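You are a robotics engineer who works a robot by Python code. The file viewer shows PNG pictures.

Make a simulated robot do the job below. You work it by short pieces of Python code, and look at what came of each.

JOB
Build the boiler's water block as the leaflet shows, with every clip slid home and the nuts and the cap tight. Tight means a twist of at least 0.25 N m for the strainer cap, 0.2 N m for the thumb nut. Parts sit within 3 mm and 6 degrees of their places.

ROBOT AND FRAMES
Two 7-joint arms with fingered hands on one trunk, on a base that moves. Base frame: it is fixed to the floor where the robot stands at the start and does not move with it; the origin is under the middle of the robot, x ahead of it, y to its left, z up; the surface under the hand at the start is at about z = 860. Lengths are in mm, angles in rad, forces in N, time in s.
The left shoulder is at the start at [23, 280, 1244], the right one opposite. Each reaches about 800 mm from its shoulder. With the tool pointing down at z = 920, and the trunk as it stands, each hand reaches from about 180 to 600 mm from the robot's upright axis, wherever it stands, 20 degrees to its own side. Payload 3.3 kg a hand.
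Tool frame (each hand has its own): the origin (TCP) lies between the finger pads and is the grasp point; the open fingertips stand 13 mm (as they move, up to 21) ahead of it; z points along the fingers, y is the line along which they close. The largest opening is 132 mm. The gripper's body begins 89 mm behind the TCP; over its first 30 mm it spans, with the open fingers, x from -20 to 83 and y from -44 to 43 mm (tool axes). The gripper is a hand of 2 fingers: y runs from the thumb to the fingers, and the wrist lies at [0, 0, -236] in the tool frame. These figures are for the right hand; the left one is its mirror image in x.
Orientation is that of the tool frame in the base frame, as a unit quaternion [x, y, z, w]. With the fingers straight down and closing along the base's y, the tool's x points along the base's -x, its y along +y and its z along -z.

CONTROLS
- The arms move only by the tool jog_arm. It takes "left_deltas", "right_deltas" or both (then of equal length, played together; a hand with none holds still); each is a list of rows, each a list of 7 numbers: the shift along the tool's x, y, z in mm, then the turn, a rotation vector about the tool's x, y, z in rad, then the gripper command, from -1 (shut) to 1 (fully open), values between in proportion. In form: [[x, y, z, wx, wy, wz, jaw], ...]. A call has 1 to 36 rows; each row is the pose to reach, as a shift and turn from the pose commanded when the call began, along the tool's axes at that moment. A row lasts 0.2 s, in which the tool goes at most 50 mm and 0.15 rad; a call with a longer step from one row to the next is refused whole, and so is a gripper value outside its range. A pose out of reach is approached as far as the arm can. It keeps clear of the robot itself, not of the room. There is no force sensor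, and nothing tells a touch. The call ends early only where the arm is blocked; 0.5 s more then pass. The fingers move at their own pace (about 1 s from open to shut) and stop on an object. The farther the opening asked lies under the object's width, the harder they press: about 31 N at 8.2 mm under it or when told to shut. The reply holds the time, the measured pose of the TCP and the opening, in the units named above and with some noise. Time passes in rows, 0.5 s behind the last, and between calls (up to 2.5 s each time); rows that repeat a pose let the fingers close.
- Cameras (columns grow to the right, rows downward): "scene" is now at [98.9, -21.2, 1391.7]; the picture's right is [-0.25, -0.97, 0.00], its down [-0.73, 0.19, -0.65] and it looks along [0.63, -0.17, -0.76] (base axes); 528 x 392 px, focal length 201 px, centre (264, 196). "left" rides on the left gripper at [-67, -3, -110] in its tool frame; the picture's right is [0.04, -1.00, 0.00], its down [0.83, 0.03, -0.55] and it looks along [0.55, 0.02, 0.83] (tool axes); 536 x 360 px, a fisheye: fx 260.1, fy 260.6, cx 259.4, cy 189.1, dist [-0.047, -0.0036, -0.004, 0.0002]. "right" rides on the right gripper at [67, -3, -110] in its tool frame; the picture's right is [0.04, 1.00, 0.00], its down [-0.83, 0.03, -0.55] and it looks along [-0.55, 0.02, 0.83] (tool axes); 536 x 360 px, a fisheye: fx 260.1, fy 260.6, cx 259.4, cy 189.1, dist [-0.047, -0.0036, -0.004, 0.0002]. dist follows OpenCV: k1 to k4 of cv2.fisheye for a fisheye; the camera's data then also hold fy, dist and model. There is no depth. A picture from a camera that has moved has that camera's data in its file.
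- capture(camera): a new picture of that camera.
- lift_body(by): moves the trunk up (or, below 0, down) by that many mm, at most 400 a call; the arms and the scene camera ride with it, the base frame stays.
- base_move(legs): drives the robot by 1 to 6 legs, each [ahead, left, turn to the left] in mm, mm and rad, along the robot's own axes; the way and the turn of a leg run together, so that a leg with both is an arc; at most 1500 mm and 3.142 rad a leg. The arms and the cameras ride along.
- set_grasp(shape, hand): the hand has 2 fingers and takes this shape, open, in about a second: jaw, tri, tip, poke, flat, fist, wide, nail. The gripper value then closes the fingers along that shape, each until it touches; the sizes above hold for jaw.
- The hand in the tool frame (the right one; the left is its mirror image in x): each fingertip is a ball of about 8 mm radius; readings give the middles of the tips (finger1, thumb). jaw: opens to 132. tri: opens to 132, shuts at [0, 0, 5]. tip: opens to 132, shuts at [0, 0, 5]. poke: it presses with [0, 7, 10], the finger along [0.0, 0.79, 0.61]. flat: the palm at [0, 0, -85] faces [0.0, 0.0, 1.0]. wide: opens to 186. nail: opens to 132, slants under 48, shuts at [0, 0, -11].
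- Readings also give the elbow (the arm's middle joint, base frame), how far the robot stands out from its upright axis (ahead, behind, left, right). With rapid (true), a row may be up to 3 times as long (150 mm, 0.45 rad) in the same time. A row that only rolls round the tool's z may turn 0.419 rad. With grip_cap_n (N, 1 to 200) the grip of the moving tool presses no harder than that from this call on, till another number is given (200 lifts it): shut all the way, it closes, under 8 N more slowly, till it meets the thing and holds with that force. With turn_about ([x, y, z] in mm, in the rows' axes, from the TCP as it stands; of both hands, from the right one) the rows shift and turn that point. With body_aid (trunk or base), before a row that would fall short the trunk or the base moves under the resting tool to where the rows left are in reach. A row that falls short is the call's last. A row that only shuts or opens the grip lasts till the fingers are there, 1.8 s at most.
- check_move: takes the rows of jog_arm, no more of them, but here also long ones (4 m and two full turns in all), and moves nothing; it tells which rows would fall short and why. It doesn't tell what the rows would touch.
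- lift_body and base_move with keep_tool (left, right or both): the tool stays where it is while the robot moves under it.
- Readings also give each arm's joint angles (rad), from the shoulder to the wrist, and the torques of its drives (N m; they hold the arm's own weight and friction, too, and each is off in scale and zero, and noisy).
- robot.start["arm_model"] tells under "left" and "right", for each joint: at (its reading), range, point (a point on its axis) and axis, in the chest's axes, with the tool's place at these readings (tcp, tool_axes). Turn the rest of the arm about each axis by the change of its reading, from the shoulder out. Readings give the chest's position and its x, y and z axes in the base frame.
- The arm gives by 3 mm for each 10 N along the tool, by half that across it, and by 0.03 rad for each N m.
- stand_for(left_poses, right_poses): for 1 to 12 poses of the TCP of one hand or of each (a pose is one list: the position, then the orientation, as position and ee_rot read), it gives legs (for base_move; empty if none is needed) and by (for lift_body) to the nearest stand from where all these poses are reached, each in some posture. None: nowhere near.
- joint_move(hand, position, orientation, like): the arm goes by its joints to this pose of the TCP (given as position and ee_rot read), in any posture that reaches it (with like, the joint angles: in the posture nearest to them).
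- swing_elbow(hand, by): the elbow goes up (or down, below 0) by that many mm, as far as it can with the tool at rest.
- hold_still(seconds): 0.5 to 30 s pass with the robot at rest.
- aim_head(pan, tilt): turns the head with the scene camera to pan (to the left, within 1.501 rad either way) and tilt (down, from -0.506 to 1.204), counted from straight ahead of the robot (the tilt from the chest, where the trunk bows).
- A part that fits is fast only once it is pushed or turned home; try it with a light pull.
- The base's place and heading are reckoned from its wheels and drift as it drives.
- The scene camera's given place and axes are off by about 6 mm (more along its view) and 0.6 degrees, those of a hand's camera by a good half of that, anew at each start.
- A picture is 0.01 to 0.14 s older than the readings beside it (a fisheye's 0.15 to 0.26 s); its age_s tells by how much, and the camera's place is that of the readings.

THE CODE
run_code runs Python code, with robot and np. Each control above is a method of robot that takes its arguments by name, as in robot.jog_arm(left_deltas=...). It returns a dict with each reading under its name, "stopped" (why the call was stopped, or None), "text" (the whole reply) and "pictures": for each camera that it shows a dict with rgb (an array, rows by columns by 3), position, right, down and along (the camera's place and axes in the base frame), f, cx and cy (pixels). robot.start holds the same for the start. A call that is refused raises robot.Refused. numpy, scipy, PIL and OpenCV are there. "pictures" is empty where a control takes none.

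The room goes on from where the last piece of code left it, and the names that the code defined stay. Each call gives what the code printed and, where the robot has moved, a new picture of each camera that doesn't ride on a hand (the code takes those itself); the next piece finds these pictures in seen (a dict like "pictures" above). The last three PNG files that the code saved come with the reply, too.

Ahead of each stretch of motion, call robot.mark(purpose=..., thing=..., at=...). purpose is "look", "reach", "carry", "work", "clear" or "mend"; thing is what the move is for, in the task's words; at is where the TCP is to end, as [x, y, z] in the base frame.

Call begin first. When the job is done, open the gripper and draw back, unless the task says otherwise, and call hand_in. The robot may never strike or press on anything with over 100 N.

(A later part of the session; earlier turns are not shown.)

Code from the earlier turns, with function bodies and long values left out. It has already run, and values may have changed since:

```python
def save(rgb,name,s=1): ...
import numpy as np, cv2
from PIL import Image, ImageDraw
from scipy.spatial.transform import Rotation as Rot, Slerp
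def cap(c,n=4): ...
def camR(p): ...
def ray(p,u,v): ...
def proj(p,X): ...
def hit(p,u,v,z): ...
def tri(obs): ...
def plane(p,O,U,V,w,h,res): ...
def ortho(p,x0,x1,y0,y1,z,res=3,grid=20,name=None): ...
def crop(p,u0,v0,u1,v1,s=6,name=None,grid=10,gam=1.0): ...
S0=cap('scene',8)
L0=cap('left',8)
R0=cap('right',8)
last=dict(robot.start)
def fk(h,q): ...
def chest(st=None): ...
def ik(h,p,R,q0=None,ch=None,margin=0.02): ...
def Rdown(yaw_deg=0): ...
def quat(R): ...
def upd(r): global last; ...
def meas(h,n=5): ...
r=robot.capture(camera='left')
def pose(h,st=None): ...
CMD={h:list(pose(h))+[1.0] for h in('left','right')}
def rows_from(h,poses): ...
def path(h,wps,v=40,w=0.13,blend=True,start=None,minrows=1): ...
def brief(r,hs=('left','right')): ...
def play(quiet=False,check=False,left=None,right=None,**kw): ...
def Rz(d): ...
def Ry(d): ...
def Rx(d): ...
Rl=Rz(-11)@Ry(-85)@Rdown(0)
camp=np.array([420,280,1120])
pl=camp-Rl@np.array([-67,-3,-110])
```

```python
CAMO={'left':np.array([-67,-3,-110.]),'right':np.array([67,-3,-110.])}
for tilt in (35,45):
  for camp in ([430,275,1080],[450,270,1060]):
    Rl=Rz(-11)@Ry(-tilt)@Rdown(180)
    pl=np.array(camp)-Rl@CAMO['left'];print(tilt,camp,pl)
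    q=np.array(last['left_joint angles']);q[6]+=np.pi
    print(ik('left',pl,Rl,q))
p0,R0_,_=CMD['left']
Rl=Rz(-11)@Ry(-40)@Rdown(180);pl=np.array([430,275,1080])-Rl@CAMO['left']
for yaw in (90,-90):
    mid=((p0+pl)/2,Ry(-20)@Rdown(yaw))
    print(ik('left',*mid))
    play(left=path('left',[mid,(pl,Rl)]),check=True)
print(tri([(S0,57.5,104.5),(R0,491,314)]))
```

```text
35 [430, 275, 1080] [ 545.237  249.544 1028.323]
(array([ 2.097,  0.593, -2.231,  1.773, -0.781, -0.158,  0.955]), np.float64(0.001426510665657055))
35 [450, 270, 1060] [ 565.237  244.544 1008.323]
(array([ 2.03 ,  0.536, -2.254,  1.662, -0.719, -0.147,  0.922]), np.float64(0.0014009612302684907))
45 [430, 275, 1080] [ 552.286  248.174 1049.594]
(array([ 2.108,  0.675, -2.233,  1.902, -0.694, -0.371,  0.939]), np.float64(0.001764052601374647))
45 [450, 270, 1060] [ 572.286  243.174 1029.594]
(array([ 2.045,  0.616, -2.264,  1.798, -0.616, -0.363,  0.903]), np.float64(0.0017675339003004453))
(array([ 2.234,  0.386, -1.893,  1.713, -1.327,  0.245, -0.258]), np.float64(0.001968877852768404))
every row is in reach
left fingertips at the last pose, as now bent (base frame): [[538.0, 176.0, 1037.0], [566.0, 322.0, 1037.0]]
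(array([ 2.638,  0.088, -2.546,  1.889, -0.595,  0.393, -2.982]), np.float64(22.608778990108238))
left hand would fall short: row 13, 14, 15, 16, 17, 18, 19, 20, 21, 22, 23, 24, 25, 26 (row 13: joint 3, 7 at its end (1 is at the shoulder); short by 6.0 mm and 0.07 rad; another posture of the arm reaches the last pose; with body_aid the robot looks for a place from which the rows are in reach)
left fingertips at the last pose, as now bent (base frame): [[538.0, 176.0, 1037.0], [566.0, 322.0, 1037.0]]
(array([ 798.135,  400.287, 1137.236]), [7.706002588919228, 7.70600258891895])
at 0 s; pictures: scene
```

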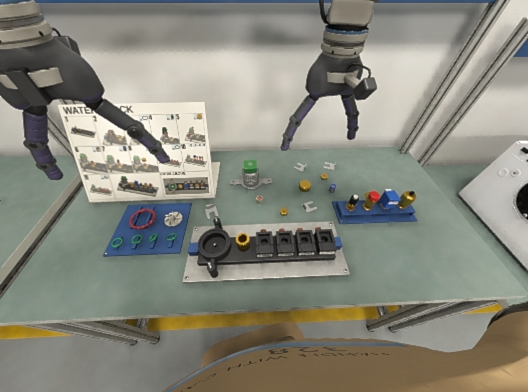

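```python
Rl=Rz(-11)@Ry(-48)@Rdown(180);pl=np.array([465,268,1130])-Rl@CAMO['left'];print(pl)
mid=((p0+pl)/2,Ry(-24)@Rdown(85))
seq=path('left',[mid,(pl,Rl)],w=0.14)
robot.mark(purpose='look',thing='leaflet',at=pl.tolist())
play(left=seq)
L1=cap('left',8)
Image.fromarray(L1['rgb'][::-1,::-1]).resize((1608,1080),Image.LANCZOS).save('a.png')
A=np.array([666,447,860.]);B=np.array([588,39,860.]);C=np.array([798,400,1137.])
U=(B-A)/np.linalg.norm(B-A);V=(A-C);V-=U*(V@U);print(np.linalg.norm(V));V/=np.linalg.norm(V)
LO=A-V*310-U*20
Image.fromarray(plane(L1,LO,U,V,460,330,3.5)).save('b.png')
```

```text
[ 588.68   240.903 1106.186]
t=5.9 stopped=None
 left p=[ 589.9  241.5 1109. ] err=[1.2 0.6 2.8] rot_err=[ 0.002 -0.001 -0.   ] w=131.9 q=[ 1.99  0.7  -1.84  1.76 -0.95 -0.34  0.81]
309.6853244967181
at 6 s; pictures: scene, a.png, b.png
```

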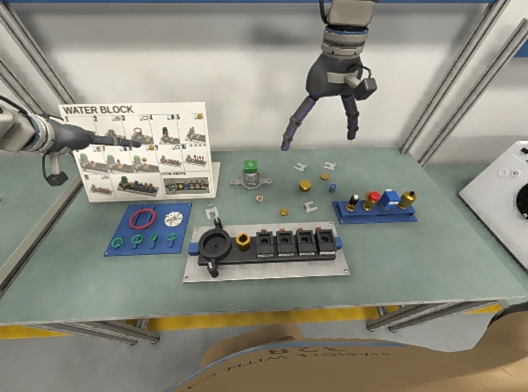

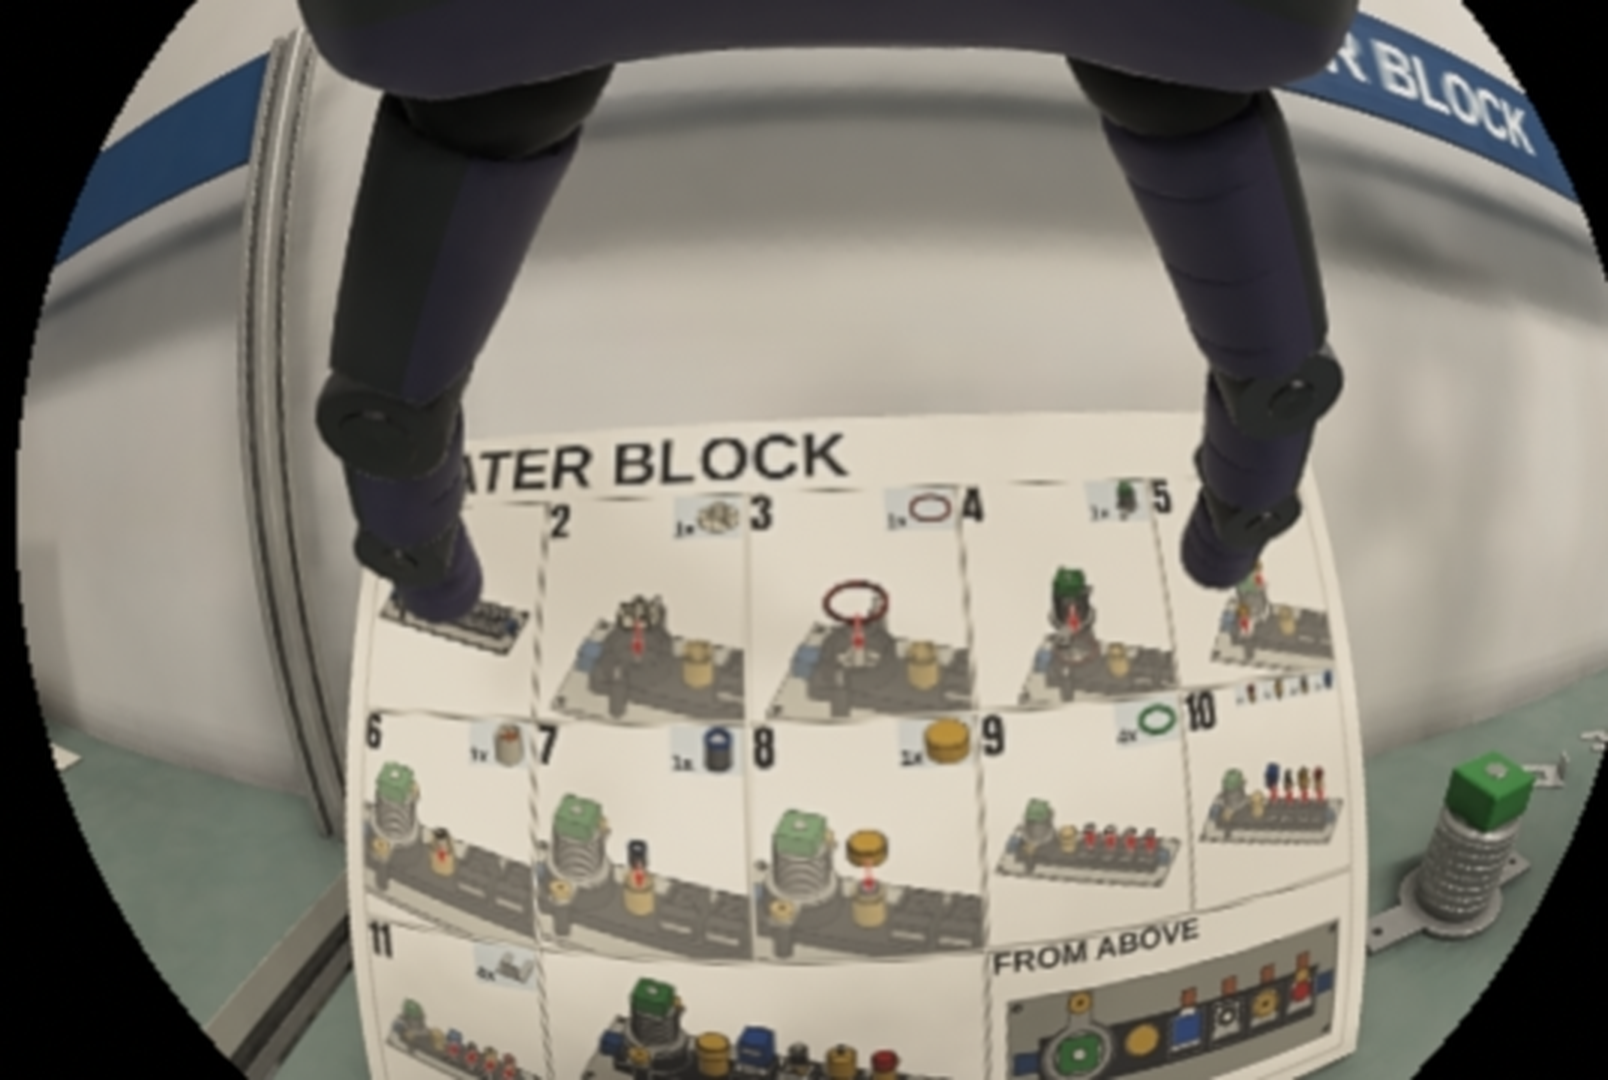

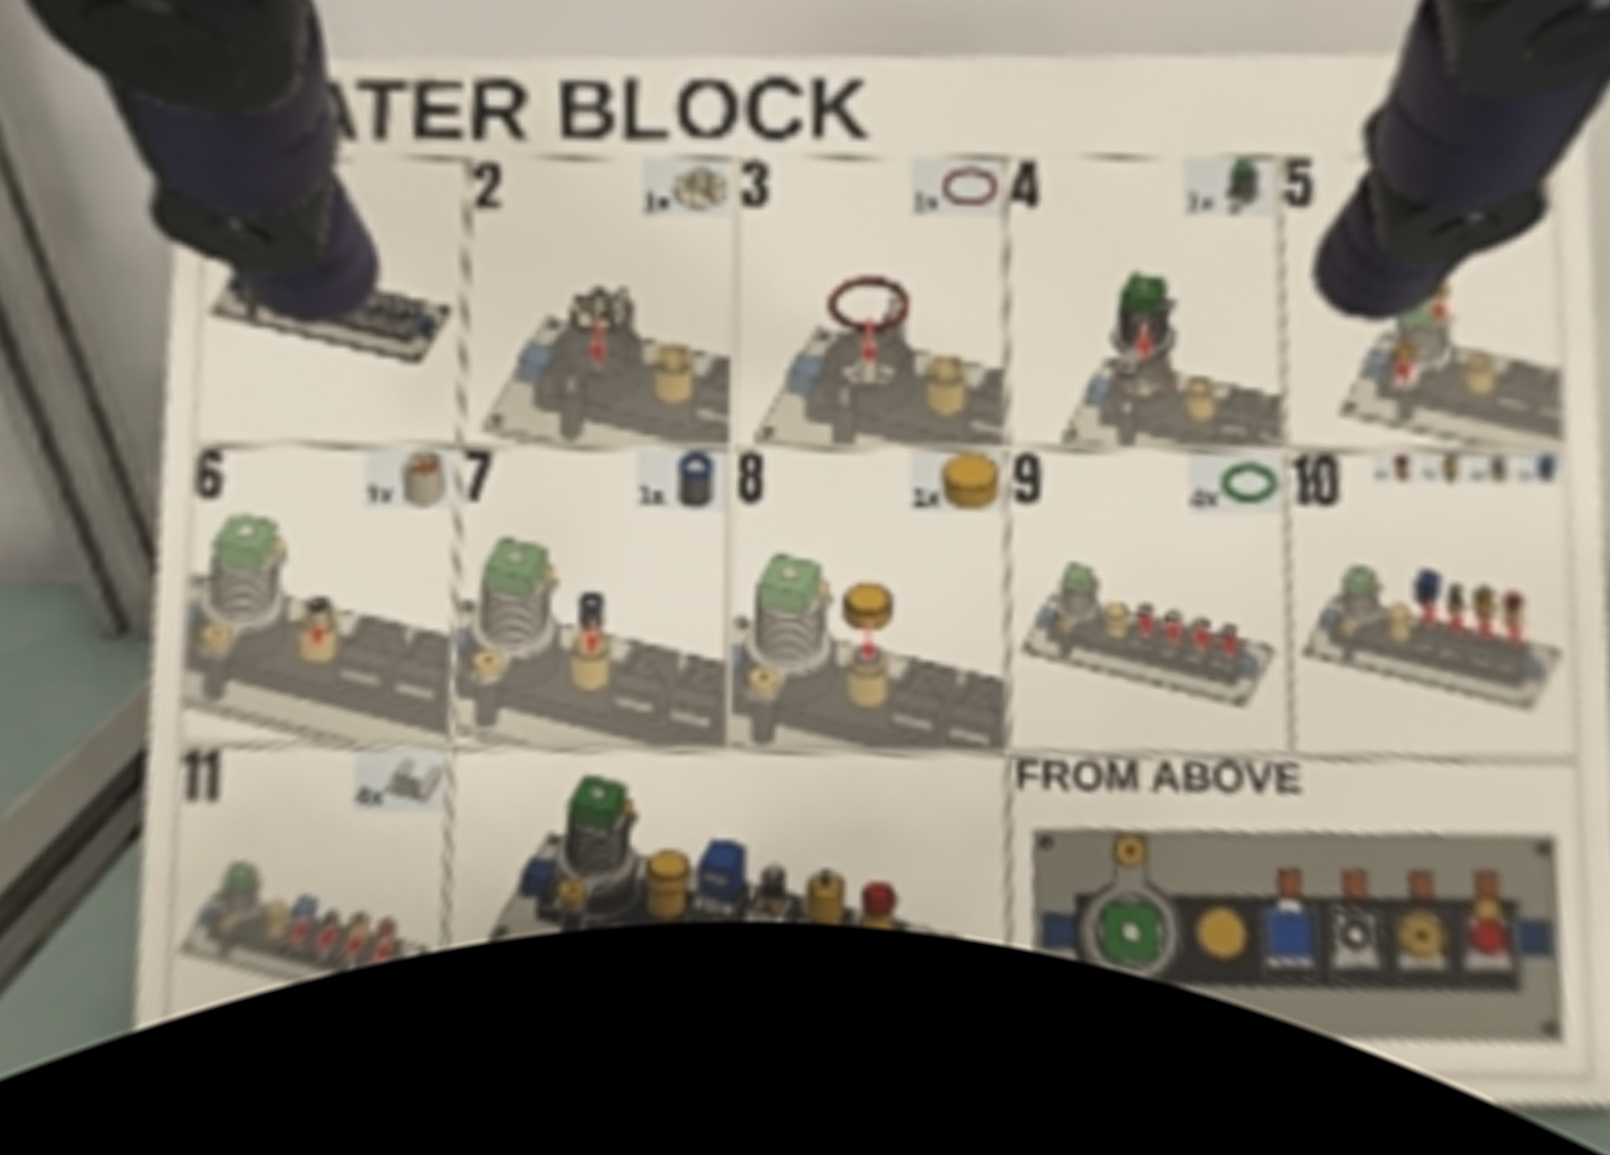

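```python
def hitx(p,u,v,x):
    d=ray(p,u,v); return p['position']+d*(x-p['position'][0])/d[0]
for z in (560,600,640,680):
    print(z,[hit(L0,*uv,z) for uv in [(285,198),(354,193),(286,252)]])
for z in (650,700): print('neck',z,[hit(L0,*uv,z) for uv in [(297,232),(344,228),(323,210)]])
for x in (90,110,130): print('chest bottom',x,[hitx(L0,*uv,x) for uv in [(230,276),(300,258),(428,254)]])
print('chest top front', [hit(S0,264,339,z) for z in (1150,1200,1250,1300)])
print(last['chest position'],last['trunk travel left (down, up)'],last['stands out'])
crop(L1,0,0,536,360,3,'a.png',grid=0)
Image.fromarray(plane(L1,LO+U*280+V*120,U,V,180,190,7)).save('b.png')
```

```text
560 [array([-85.223,  68.148, 560.   ]), array([ -74.921, -188.887,  560.   ]), array([-367.587,   57.432,  560.   ])]
600 [array([-56.401,  71.841, 600.   ]), array([ -46.651, -171.406,  600.   ]), array([-323.619,   61.7  ,  600.   ])]
640 [array([-27.578,  75.535, 640.   ]), array([ -18.381, -153.925,  640.   ]), array([-279.65 ,   65.968,  640.   ])]
680 [array([  1.244,  79.228, 680.   ]), array([   9.889, -136.444,  680.   ]), array([-235.681,   70.236,  680.   ])]
neck 650 [array([-167.703,   31.455,  650.   ]), array([-161.871, -139.329,  650.   ]), array([-74.69 , -50.853, 650.   ])]
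neck 700 [array([-120.44 ,   39.503,  700.   ]), array([-115.053, -118.258,  700.   ]), array([-34.52 , -36.528, 700.   ])]
chest bottom 90 [array([  90.   ,  202.864, 1030.581]), array([ 90.   ,  77.211, 993.156]), array([  90.   , -194.631, 1022.055])]
chest bottom 110 [array([ 110.   ,  199.226, 1045.777]), array([ 110.   ,   80.513, 1010.419]), array([ 110.   , -176.314, 1037.722])]
chest bottom 130 [array([ 130.   ,  195.588, 1060.972]), array([ 130.   ,   83.816, 1027.682]), array([ 130.   , -157.997, 1053.388])]
chest top front [array([ 120.417,  -26.946, 1150.   ]), array([ 115.966,  -25.758, 1200.   ]), array([ 111.515,  -24.569, 1250.   ]), array([ 107.064,  -23.38 , 1300.   ])]
[8.1, 1.3, 1243.0] [-525.0, 236.0] [619.0, 280.0, 518.0, 414.0]
at 6 s; pictures: a.png, b.png
```

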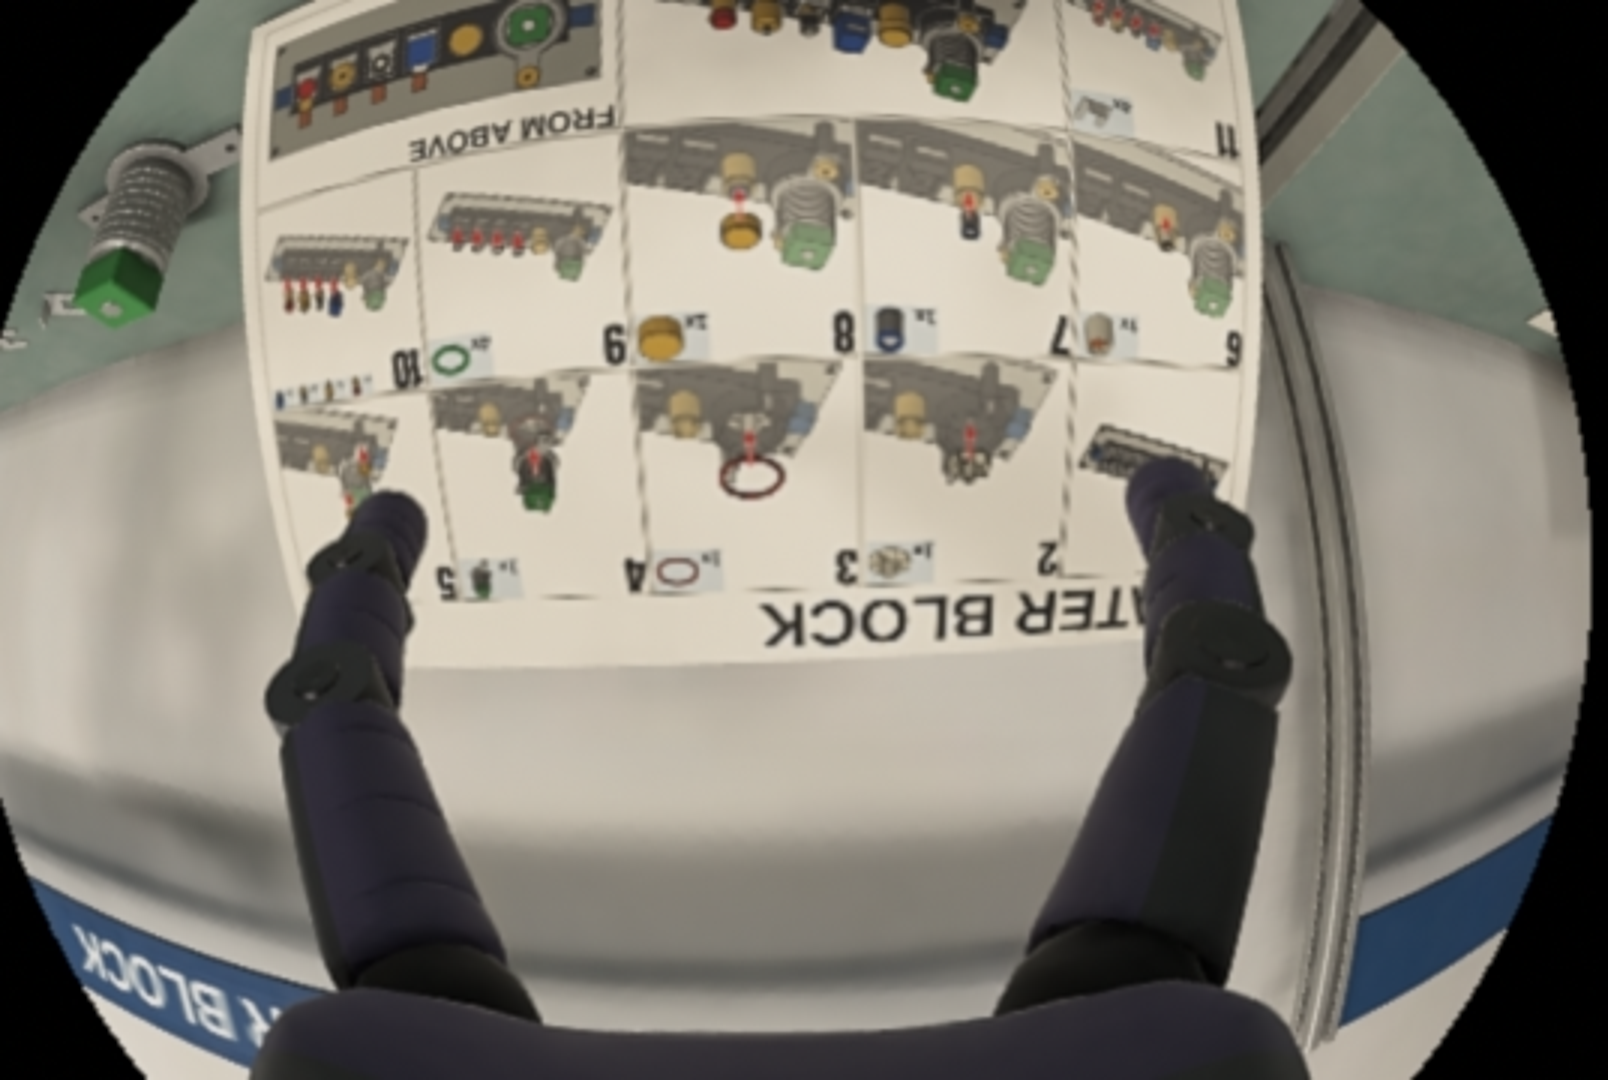

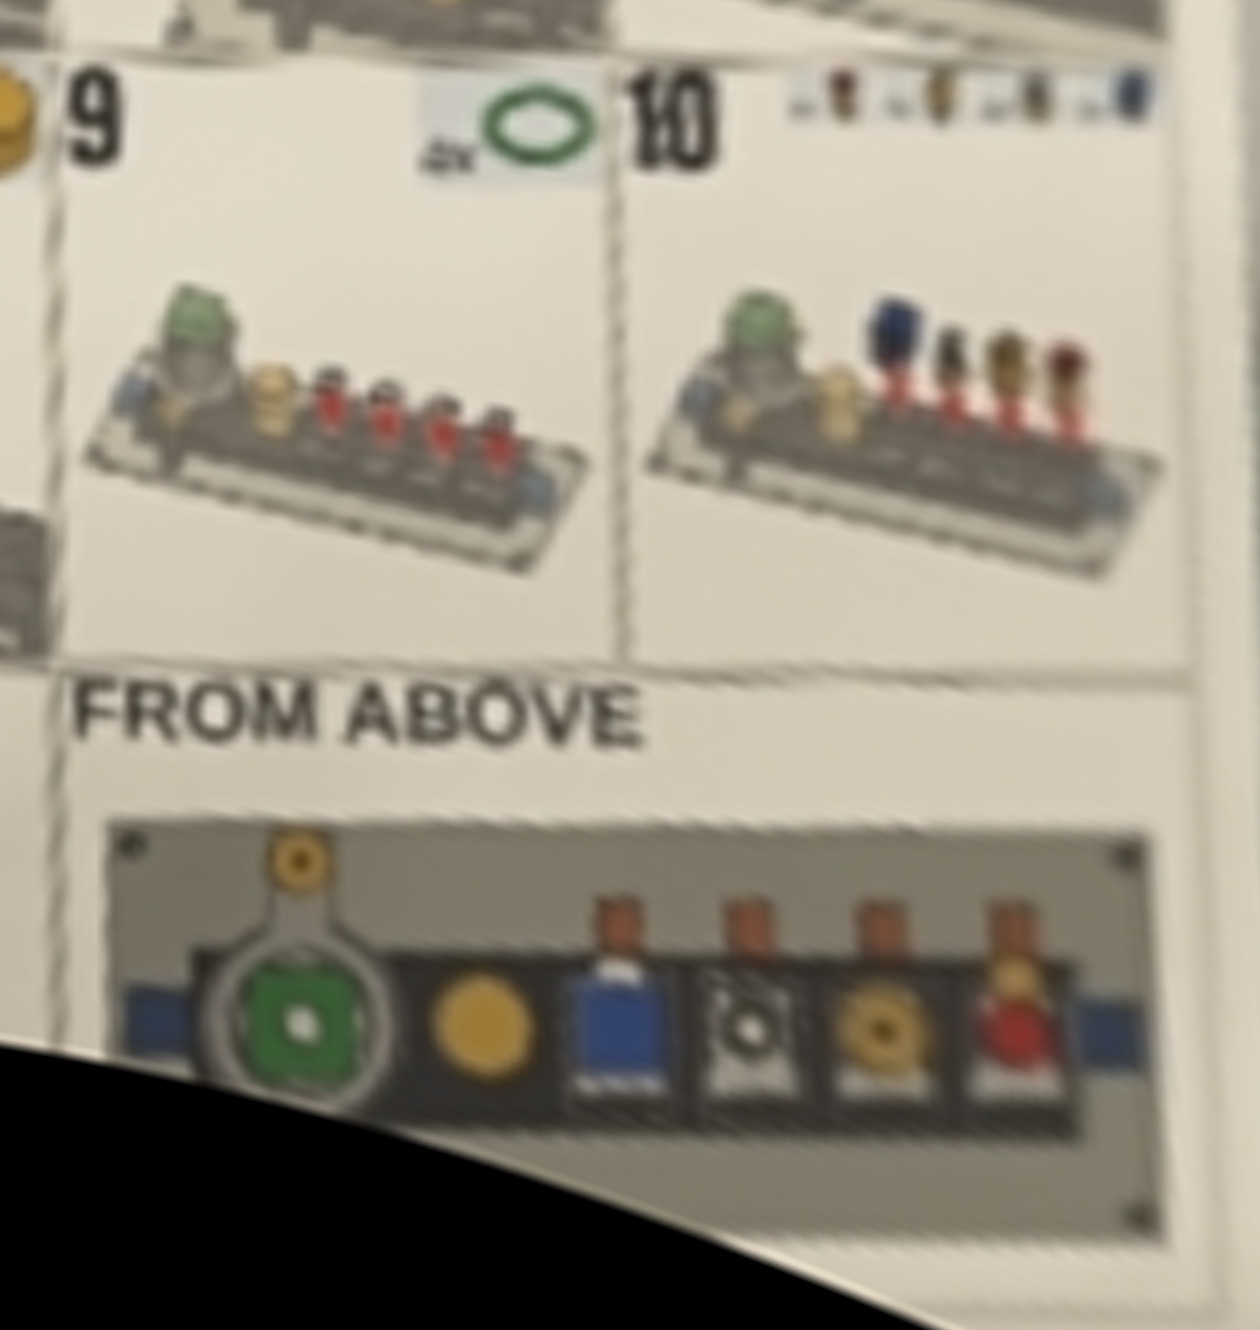

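```python
cp0,cR0=chest()
def chest_at(x,y,hd,dz):
    R=Rz(np.degrees(hd));return np.array([x,y,dz])+R@cp0,R@cR0
T={'imp':('left',[520,162,885],169),'red':('left',[543,258,880],169),'pumpL':('left',[372,48,900],169),'g1':('left',[470,320,880],169),
's1L':('left',[348,-90,915],169),'s4L':('left',[315,-255,915],169),
'motor':('right',[622,-115,960],-11),'pumpR':('right',[372,48,1060],79),'nutF':('right',[305,60,930],-11),'nutB':('right',[435,30,930],169),'nut2':('right',[572,-385,870],-11),
'cap':('right',[365,-28,930],79),'s4':('right',[290,-260,920],-11),'rack4':('right',[375,-555,940],-11),'clipF':('right',[662,-340,875],30),'clipF2':('right',[628,-455,875],-100),'clipL':('right',[540,45,875],169)}
def ikbest(h,p,R,ch=None):
    best=None
    for q7 in(-2,0,2):
        q=np.array([2.1,0.5,-2.0,1.6,-1.0,0.5,q7])
        s,e=ik(h,p,R,q,ch,margin=0.05)
        if best is None or e<best[1]-0.1: best=(s,e)
    return best
for stand in [(80,0,0,-60),(80,-50,0,-60),(80,-50,0,-120),(80,-80,0,-90),(75,-50,0.1,-90)]:
    ch=chest_at(*stand);print(stand)
    for n,(h,p,yaw) in T.items():
        s,e=ikbest(h,p,Rdown(yaw),ch)
        print('   %-7s e=%5.1f'%(n,e),np.round(s,2))
```

```text
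(80, 0, 0, -60)
   imp     e=  0.0 [ 1.72  0.21 -1.79  1.32 -1.42  0.17  0.92]
   red     e=  0.0 [ 1.72  0.42 -1.83  1.26 -1.41  0.17  0.66]
   pumpL   e=  0.0 [ 1.8  -0.03 -1.72  1.86 -1.36  0.17  1.69]
   g1      e=  0.0 [ 1.84  0.74 -1.96  1.78 -1.32  0.14  0.82]
   s1L     e= 23.9 [ 1.8  -0.35 -1.64  1.49 -1.35  0.2   1.68]
   s4L     e=119.9 [ 1.64 -0.35 -1.6   1.47 -1.05  0.01  1.64]
   motor   e= 15.1 [ 1.9  -0.26 -2.52  0.58 -1.08  0.98  1.17]
   pumpR   e=  0.0 [ 2.29 -0.33 -1.65  1.33 -1.42  0.72  0.31]
   nutF    e=  8.1 [ 1.91 -0.35 -1.62  1.71 -1.32  0.27  2.28]
   nutB    e=  0.0 [ 1.98 -0.32 -1.92  1.28 -1.21  0.49 -1.32]
   nut2    e=  0.0 [ 1.78  0.5  -2.19  0.96 -1.22  0.44  0.68]
   cap     e=  0.0 [ 1.93 -0.08 -1.72  1.85 -1.3   0.28  0.56]
   s4      e= 33.6 [ 2.4   0.46 -2.52  2.46 -0.73  0.26  1.89]
   rack4   e= 29.6 [ 2.4   1.24 -2.52  1.57 -1.42  0.25  0.42]
   clipF   e= 24.5 [ 1.66  0.13 -2.52  0.42 -1.02  0.83  0.02]
   clipF2  e= 20.3 [ 1.66  0.34 -2.52  0.41 -1.07  0.83  2.03]
   clipL   e= 31.9 [ 1.76 -0.35 -2.06  0.85 -1.1   0.45 -1.65]
(80, -50, 0, -60)
   imp     e=  0.0 [ 1.73  0.36 -1.81  1.41 -1.41  0.17  0.86]
   red     e=  0.0 [ 1.73  0.53 -1.86  1.27 -1.4   0.18  0.55]
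   pumpL   e=  0.0 [ 1.86  0.13 -1.79  2.03 -1.29  0.16  1.7 ]
   g1      e=  0.0 [ 1.86  0.85 -2.    1.73 -1.33  0.14  0.66]
   s1L     e=  0.0 [ 1.82 -0.33 -1.65  1.56 -1.42  0.23  1.7 ]
   s4L     e= 90.6 [ 1.71 -0.35 -1.61  1.51 -1.12  0.08  1.71]
   motor   e= 23.3 [ 1.9  -0.34 -2.52  0.56 -1.01  0.99  1.31]
   pumpR   e= 21.7 [ 2.45 -0.35 -1.85  1.4  -0.94  0.85  0.59]
   nutF    e= 35.1 [ 1.89 -0.35 -1.63  1.65 -1.23  0.25  2.25]
   nutB    e= 21.5 [ 1.85 -0.35 -1.73  1.17 -1.34  0.31 -1.4 ]
   nut2    e=  0.0 [ 1.78  0.44 -2.13  1.05 -1.24  0.39  0.81]
   cap     e=  0.0 [ 1.89 -0.24 -1.68  1.62 -1.37  0.29  0.5 ]
   s4      e= 26.2 [ 2.47  0.14 -2.52  2.46 -0.48  0.23  2.14]
   rack4   e= 18.7 [ 2.46  1.22 -2.52  1.82 -1.42  0.24  0.68]
   clipF   e= 22.5 [ 1.67  0.05 -2.52  0.43 -1.02  0.83  0.11]
   clipF2  e= 12.5 [ 1.67  0.26 -2.52  0.43 -1.1   0.84  2.12]
   clipL   e= 54.9 [ 1.69 -0.35 -1.9   0.85 -1.13  0.27 -1.66]
(80, -50, 0, -120)
   imp     e=  0.0 [ 1.92  0.34 -1.89  1.44 -1.42  0.34  0.88]
   red     e=  0.0 [ 1.93  0.5  -1.98  1.3  -1.42  0.35  0.57]
   pumpL   e=  0.0 [ 2.02  0.16 -1.71  2.05 -1.31  0.34  1.71]
   g1      e=  0.0 [ 2.04  0.84 -2.03  1.74 -1.42  0.28  0.66]
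   s1L     e=  0.0 [ 2.01 -0.31 -1.59  1.56 -1.42  0.4   1.71]
   s4L     e= 87.3 [ 2.03 -0.35 -1.65  1.54 -0.98  0.33  1.87]
   motor   e= 28.5 [ 2.04 -0.33 -2.52  0.62 -1.02  1.07  1.32]
   pumpR   e= 22.0 [ 2.68 -0.35 -2.01  1.35 -0.61  1.11  0.74]
   nutF    e= 29.3 [ 2.22 -0.35 -1.67  1.65 -1.05  0.52  2.34]
   nutB    e= 21.7 [ 2.09 -0.35 -1.82  1.21 -1.23  0.57 -1.32]
   nut2    e=  0.0 [ 1.91  0.43 -2.15  1.06 -1.33  0.47  0.79]
   cap     e=  0.0 [ 2.04 -0.23 -1.6   1.59 -1.42  0.44  0.47]
   s4      e= 25.9 [ 2.74  0.18 -2.52  2.46 -0.41  0.49  2.13]
   rack4   e= 52.0 [ 2.54  1.1  -2.52  1.81 -1.42  0.35  0.74]
   clipF   e= 24.1 [ 1.8   0.05 -2.52  0.49 -1.12  0.88  0.06]
   clipF2  e= 15.2 [ 1.81  0.26 -2.52  0.48 -1.22  0.86  2.05]
   clipL   e= 54.0 [ 1.9  -0.35 -2.    0.93 -1.05  0.5  -1.53]
(80, -80, 0, -90)
   imp     e=  0.0 [ 1.83  0.44 -1.86  1.46 -1.42  0.24  0.82]
   red     e=  0.0 [ 1.83  0.58 -1.93  1.27 -1.42  0.26  0.48]
   pumpL   e=  0.0 [ 1.98  0.24 -1.81  2.14 -1.25  0.25  1.7 ]
   g1      e=  0.0 [ 1.96  0.91 -2.02  1.69 -1.39  0.21  0.55]
   s1L     e=  0.0 [ 1.91 -0.21 -1.61  1.72 -1.42  0.29  1.76]
   s4L     e= 71.9 [ 1.91 -0.35 -1.64  1.56 -1.1   0.25  1.81]
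   motor   e= 31.6 [ 2.   -0.35 -2.52  0.65 -0.89  1.02  1.47]
   pumpR   e= 37.4 [ 2.54 -0.35 -1.89  1.37 -0.77  0.93  0.69]
   nutF    e= 49.3 [ 2.03 -0.35 -1.65  1.63 -1.1   0.35  2.29]
   nutB    e= 37.2 [ 1.96 -0.35 -1.75  1.21 -1.24  0.4  -1.32]
   nut2    e=  0.0 [ 1.84  0.39 -2.11  1.08 -1.29  0.41  0.88]
   cap     e=  0.0 [ 1.97 -0.34 -1.64  1.45 -1.42  0.38  0.43]
   s4      e= 19.3 [ 2.67 -0.01 -2.52  2.46 -0.28  0.33  2.26]
   rack4   e= 21.7 [ 2.55  1.13 -2.52  1.95 -1.42  0.32  0.85]
   clipF   e= 22.6 [ 1.74 -0.   -2.52  0.47 -1.07  0.86  0.15]
   clipF2  e=  9.8 [ 1.75  0.21 -2.52  0.47 -1.17  0.86  2.14]
   clipL   e= 68.6 [ 1.76 -0.35 -1.87  0.9  -1.09  0.3  -1.6 ]
(75, -50, 0.1, -90)
   imp     e=  0.0 [ 1.81  0.15 -1.87  1.16 -1.42  0.3   0.71]
   red     e=  0.0 [ 1.79  0.28 -1.95  0.98 -1.42  0.34  0.4 ]
   pumpL   e=  0.0 [ 1.89  0.05 -1.71  1.89 -1.36  0.25  1.55]
   g1      e=  0.0 [ 1.87  0.66 -1.93  1.53 -1.4   0.23  0.55]
   s1L     e=  9.9 [ 1.95 -0.35 -1.66  1.52 -1.33  0.34  1.62]
   s4L     e=104.2 [ 1.85 -0.35 -1.62  1.56 -1.01  0.17  1.72]
   motor   e= 15.0 [ 1.97 -0.25 -2.52  0.62 -1.11  1.03  1.26]
   pumpR   e=  8.7 [ 2.58 -0.35 -2.    1.36 -0.81  1.04  0.68]
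   nutF    e= 18.5 [ 2.05 -0.35 -1.65  1.63 -1.21  0.4   2.34]
   nutB    e=  5.1 [ 1.98 -0.35 -1.82  1.13 -1.36  0.49 -1.36]
   nut2    e=  0.0 [ 1.89  0.64 -2.13  1.26 -1.29  0.35  0.89]
   cap     e=  0.0 [ 1.98 -0.13 -1.66  1.73 -1.37  0.36  0.6 ]
   s4      e= 42.0 [ 2.57  0.25 -2.52  2.46 -0.53  0.41  2.16]
   rack4   e= 79.4 [ 2.42  1.22 -2.52  1.75 -1.42  0.26  0.71]
   clipF   e= 11.1 [ 1.75  0.16 -2.52  0.47 -1.15  0.86  0.03]
   clipF2  e=  2.6 [ 1.75  0.38 -2.52  0.47 -1.24  0.85  2.01]
   clipL   e= 36.6 [ 1.86 -0.35 -2.15  0.88 -1.01  0.57 -1.48]
at 6 s; pictures: none, as the robot has not moved
```

```python
for stand in [(95,50,0,0),(95,50,0,-40),(90,40,0.08,0)]:
    ch=chest_at(*stand);print(stand)
    for n,(h,p,yaw) in T.items():
        if n in('g1','s1L','s4L','s4','rack4'): continue
        s,e=ikbest(h,p,Rdown(yaw),ch)
        print('   %-7s e=%5.1f'%(n,e),np.round(s,2))
```

```text
(95, 50, 0, 0)
   imp     e=  0.0 [ 1.55  0.07 -1.75  1.21 -1.39  0.03  0.95]
   red     e=  0.0 [ 1.56  0.31 -1.79  1.26 -1.35  0.04  0.76]
   pumpL   e=  0.0 [ 1.6  -0.21 -1.74  1.63 -1.4  -0.    1.65]
   motor   e=  0.0 [ 1.79 -0.15 -2.48  0.63 -1.08  0.87  1.11]
   pumpR   e=  0.0 [ 2.08 -0.14 -1.59  1.74 -1.38  0.47  0.54]
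   nutF    e=  0.0 [ 1.81 -0.3  -1.78  1.92 -1.24  0.11  2.4 ]
   nutB    e=  0.0 [ 1.84 -0.15 -1.96  1.56 -1.15  0.26 -1.23]
   nut2    e=  0.0 [ 1.64  0.58 -2.21  0.89 -1.1   0.41  0.58]
   cap     e=  0.0 [ 1.82  0.04 -1.87  2.05 -1.21  0.08  0.61]
   clipF   e= 22.7 [ 1.53  0.22 -2.52  0.36 -0.92  0.8  -0.02]
   clipF2  e= 23.8 [ 1.51  0.42 -2.52  0.33 -0.9   0.82  2.04]
   clipL   e=  8.5 [ 1.62 -0.35 -2.15  0.78 -1.11  0.43 -1.72]
(95, 50, 0, -40)
   imp     e=  0.0 [ 1.66  0.09 -1.76  1.28 -1.42  0.12  1.  ]
   red     e=  0.0 [ 1.66  0.33 -1.8   1.32 -1.39  0.12  0.8 ]
   pumpL   e=  0.0 [ 1.71 -0.2  -1.7   1.69 -1.41  0.11  1.7 ]
   motor   e=  0.0 [ 1.86 -0.18 -2.52  0.59 -1.16  0.96  1.05]
   pumpR   e=  0.0 [ 2.19 -0.13 -1.56  1.69 -1.42  0.58  0.49]
   nutF    e=  0.0 [ 1.93 -0.27 -1.7   1.95 -1.24  0.22  2.43]
   nutB    e=  0.0 [ 1.94 -0.13 -1.91  1.59 -1.18  0.35 -1.22]
   nut2    e=  0.0 [ 1.75  0.61 -2.22  0.96 -1.18  0.42  0.59]
   cap     e=  0.0 [ 1.94  0.06 -1.81  2.09 -1.21  0.2   0.64]
   clipF   e= 20.9 [ 1.62  0.22 -2.52  0.4  -1.01  0.82 -0.07]
   clipF2  e= 22.6 [ 1.61  0.43 -2.52  0.37 -1.02  0.82  1.97]
   clipL   e=  6.0 [ 1.73 -0.35 -2.16  0.83 -1.13  0.52 -1.68]
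(90, 40, 0.08, 0)
   imp     e=  0.0 [ 1.53 -0.05 -1.74  0.99 -1.4   0.05  0.78]
   red     e=  0.0 [ 1.54  0.17 -1.77  1.01 -1.37  0.07  0.58]
   pumpL   e=  0.0 [ 1.59 -0.25 -1.74  1.55 -1.41  0.01  1.53]
   motor   e=  0.0 [ 1.79 -0.01 -2.23  0.71 -1.27  0.63  1.02]
   pumpR   e=  0.0 [ 2.08 -0.09 -1.6   1.78 -1.38  0.47  0.61]
   nutF    e=  0.0 [ 1.81 -0.27 -1.78  1.93 -1.24  0.1   2.47]
   nutB    e=  0.0 [ 1.84 -0.09 -1.96  1.61 -1.15  0.24 -1.17]
   nut2    e=  0.0 [ 1.68  0.74 -2.18  1.08 -1.11  0.31  0.66]
   cap     e=  0.0 [ 1.83  0.08 -1.88  2.09 -1.19  0.07  0.69]
   clipF   e= 12.4 [ 1.53  0.29 -2.52  0.37 -0.96  0.81 -0.03]
   clipF2  e= 13.3 [ 1.52  0.5  -2.52  0.34 -0.95  0.84  2.01]
   clipL   e=  0.0 [ 1.66 -0.34 -2.3   0.81 -1.02  0.55 -1.58]
at 6 s; pictures: none, as the robot has not moved
```

```python
def J(w): return 2*w/132.-1
def sync(h):
    p,R=pose(h);CMD[h]=[p,R,CMD[h][2]]
sync('left')
tgt=np.array([425,112,1000.])
robot.mark(purpose='reach',thing='impeller',at=[520,162,1000])
play(left=path('left',[(tgt,Rdown(169),J(70))]))
L2=cap('left',8)
def show(p,name='a.png',s=3): Image.fromarray(p['rgb'][::-1,::-1]).resize((int(536*s),int(360*s)),Image.LANCZOS).save(name)
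show(L2)
ortho(L2,330,620,-120,340,880,3.4,20,'b.png')
```

```text
t=8.8 stopped=None
 left p=[424.1 112.2 998.9] err=[-0.9  0.2 -1.1] rot_err=[0.    0.002 0.004] w=70.3 q=[ 1.98  0.08 -1.98  1.44 -1.25  0.44  1.16]
at 9 s; pictures: scene, a.png, b.png
```

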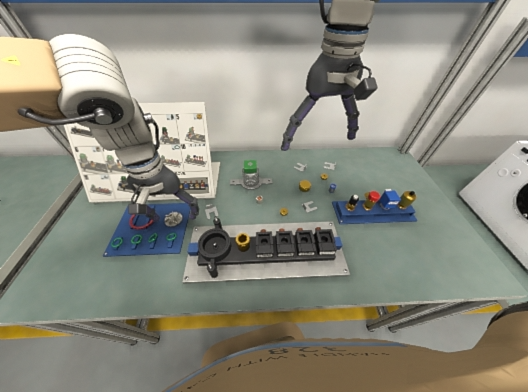

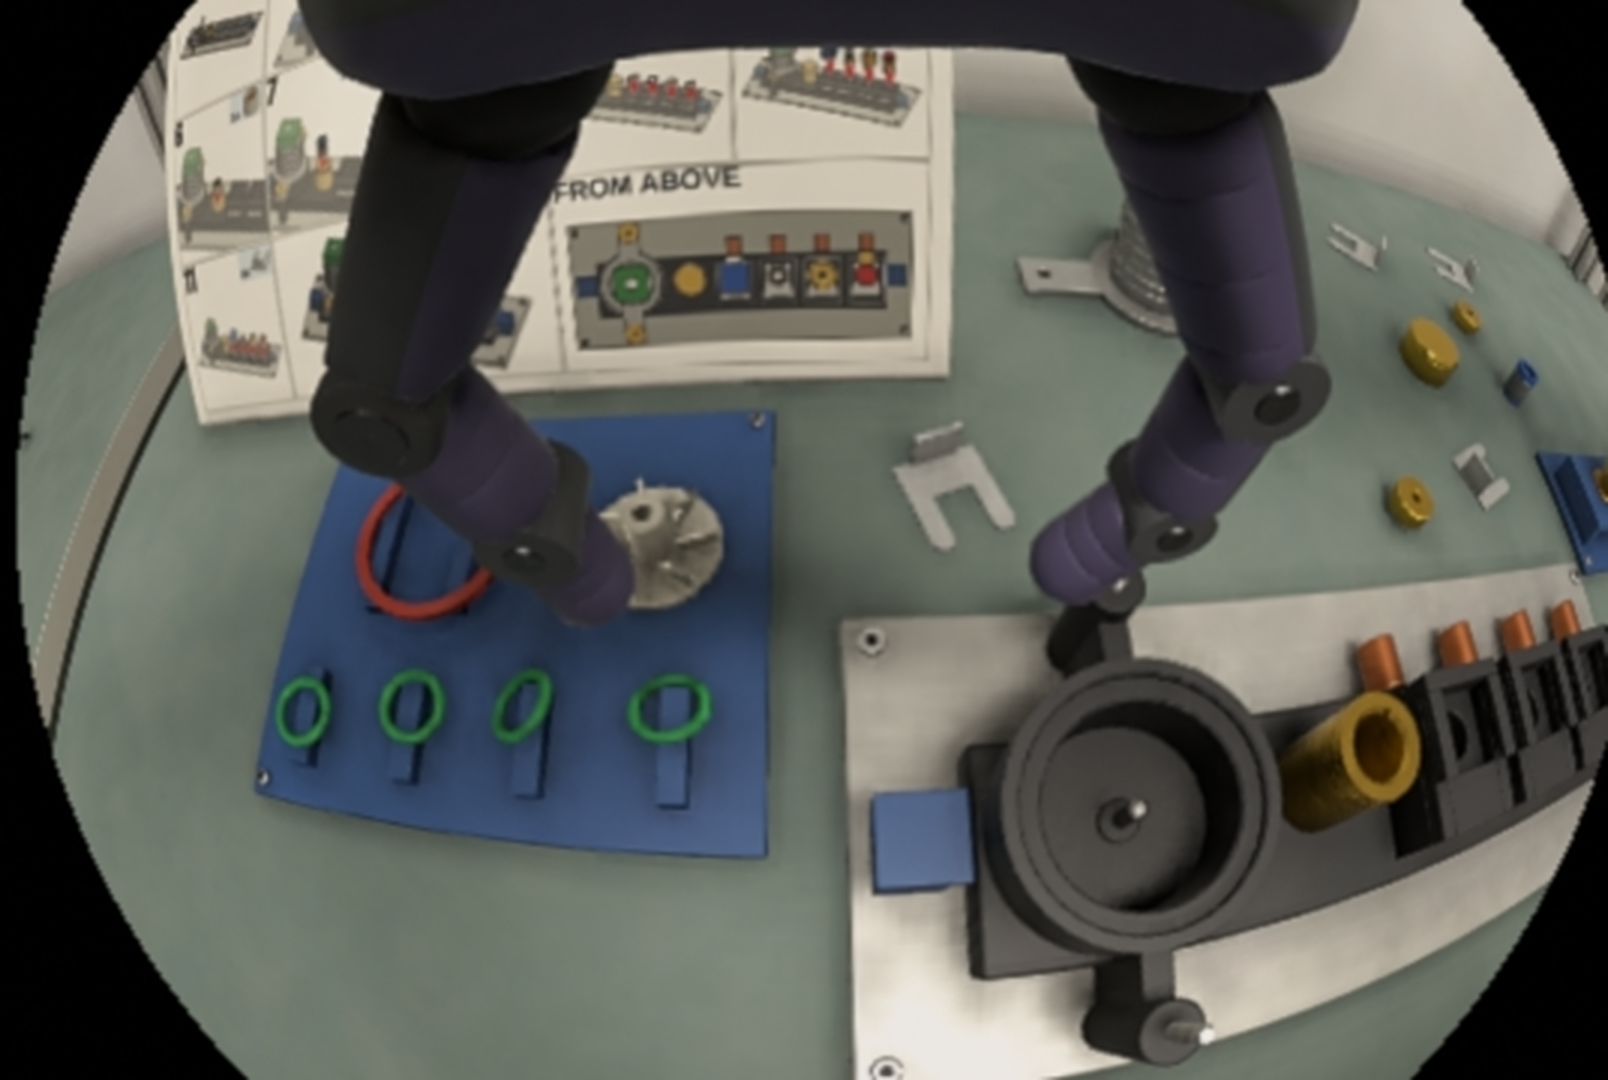

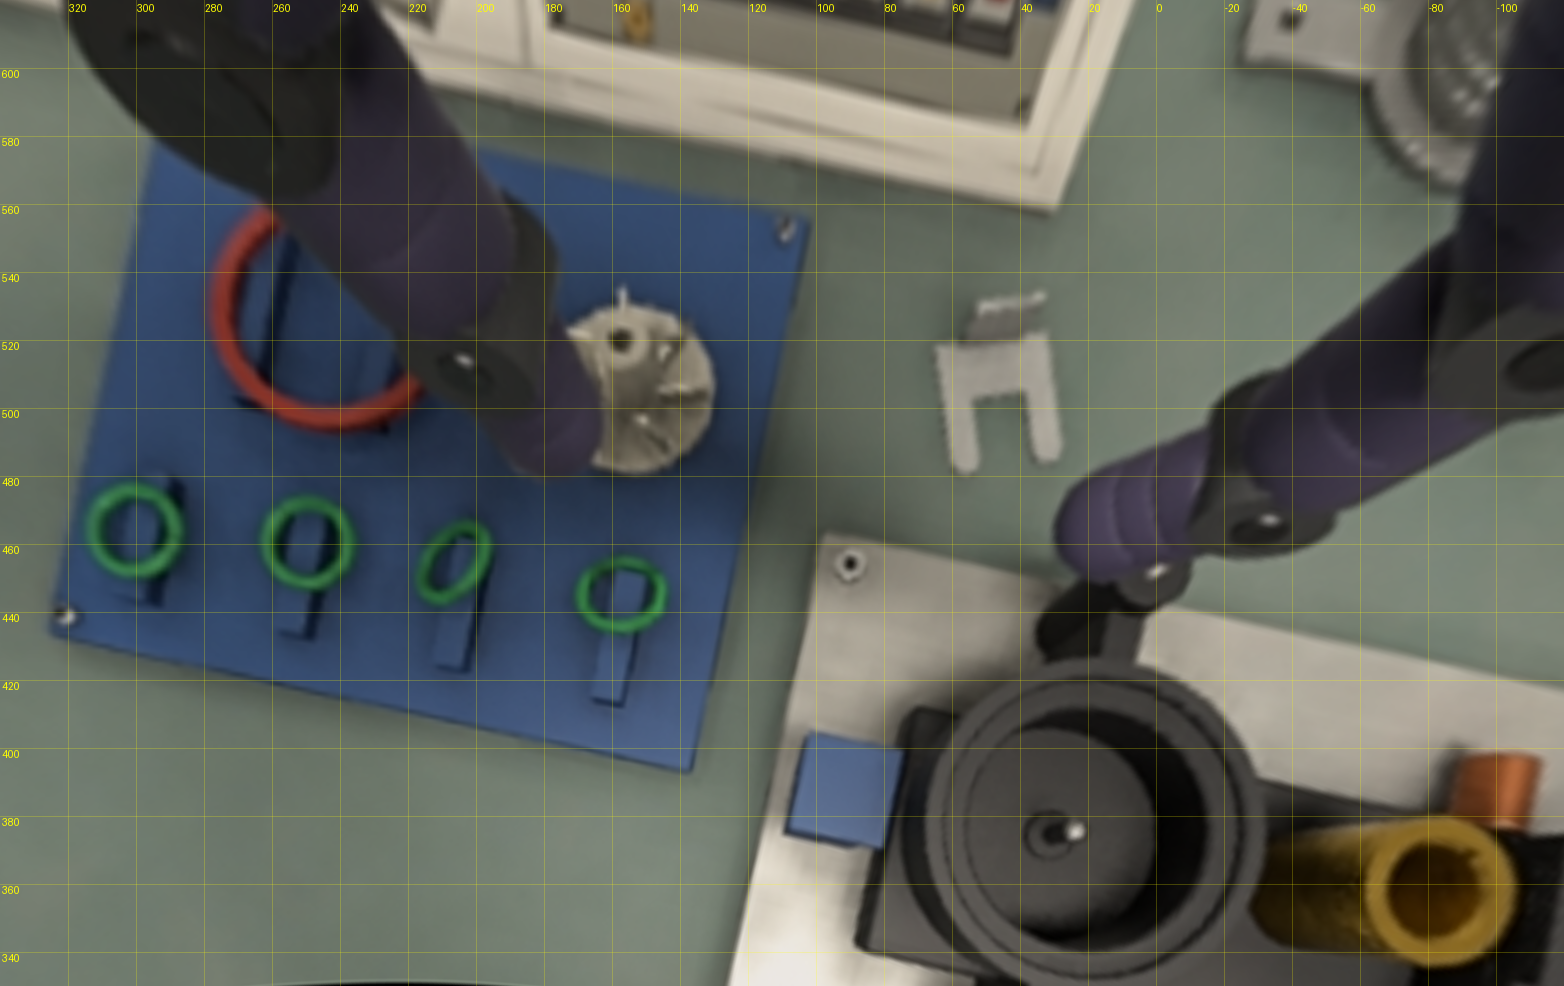

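```python
def stack(ims,name,vertical=True):
    ims=[np.array(i) for i in ims]
    if vertical:
        W=max(i.shape[1] for i in ims);a=np.vstack([np.pad(i,((0,4),(0,W-i.shape[1]),(0,0))) for i in ims])
    else:
        H=max(i.shape[0] for i in ims);a=np.hstack([np.pad(i,((0,H-i.shape[0]),(0,4),(0,0))) for i in ims])
    Image.fromarray(a).save(name)
stack([ortho(p,420,495,130,340,872,5,20) for p in (L0,L2,R0,S0)],'a.png')
stack([crop(L2,270,90,460,220,8,grid=10).rotate(0)],'b.png')
```

```text
at 9 s; pictures: a.png, b.png
```

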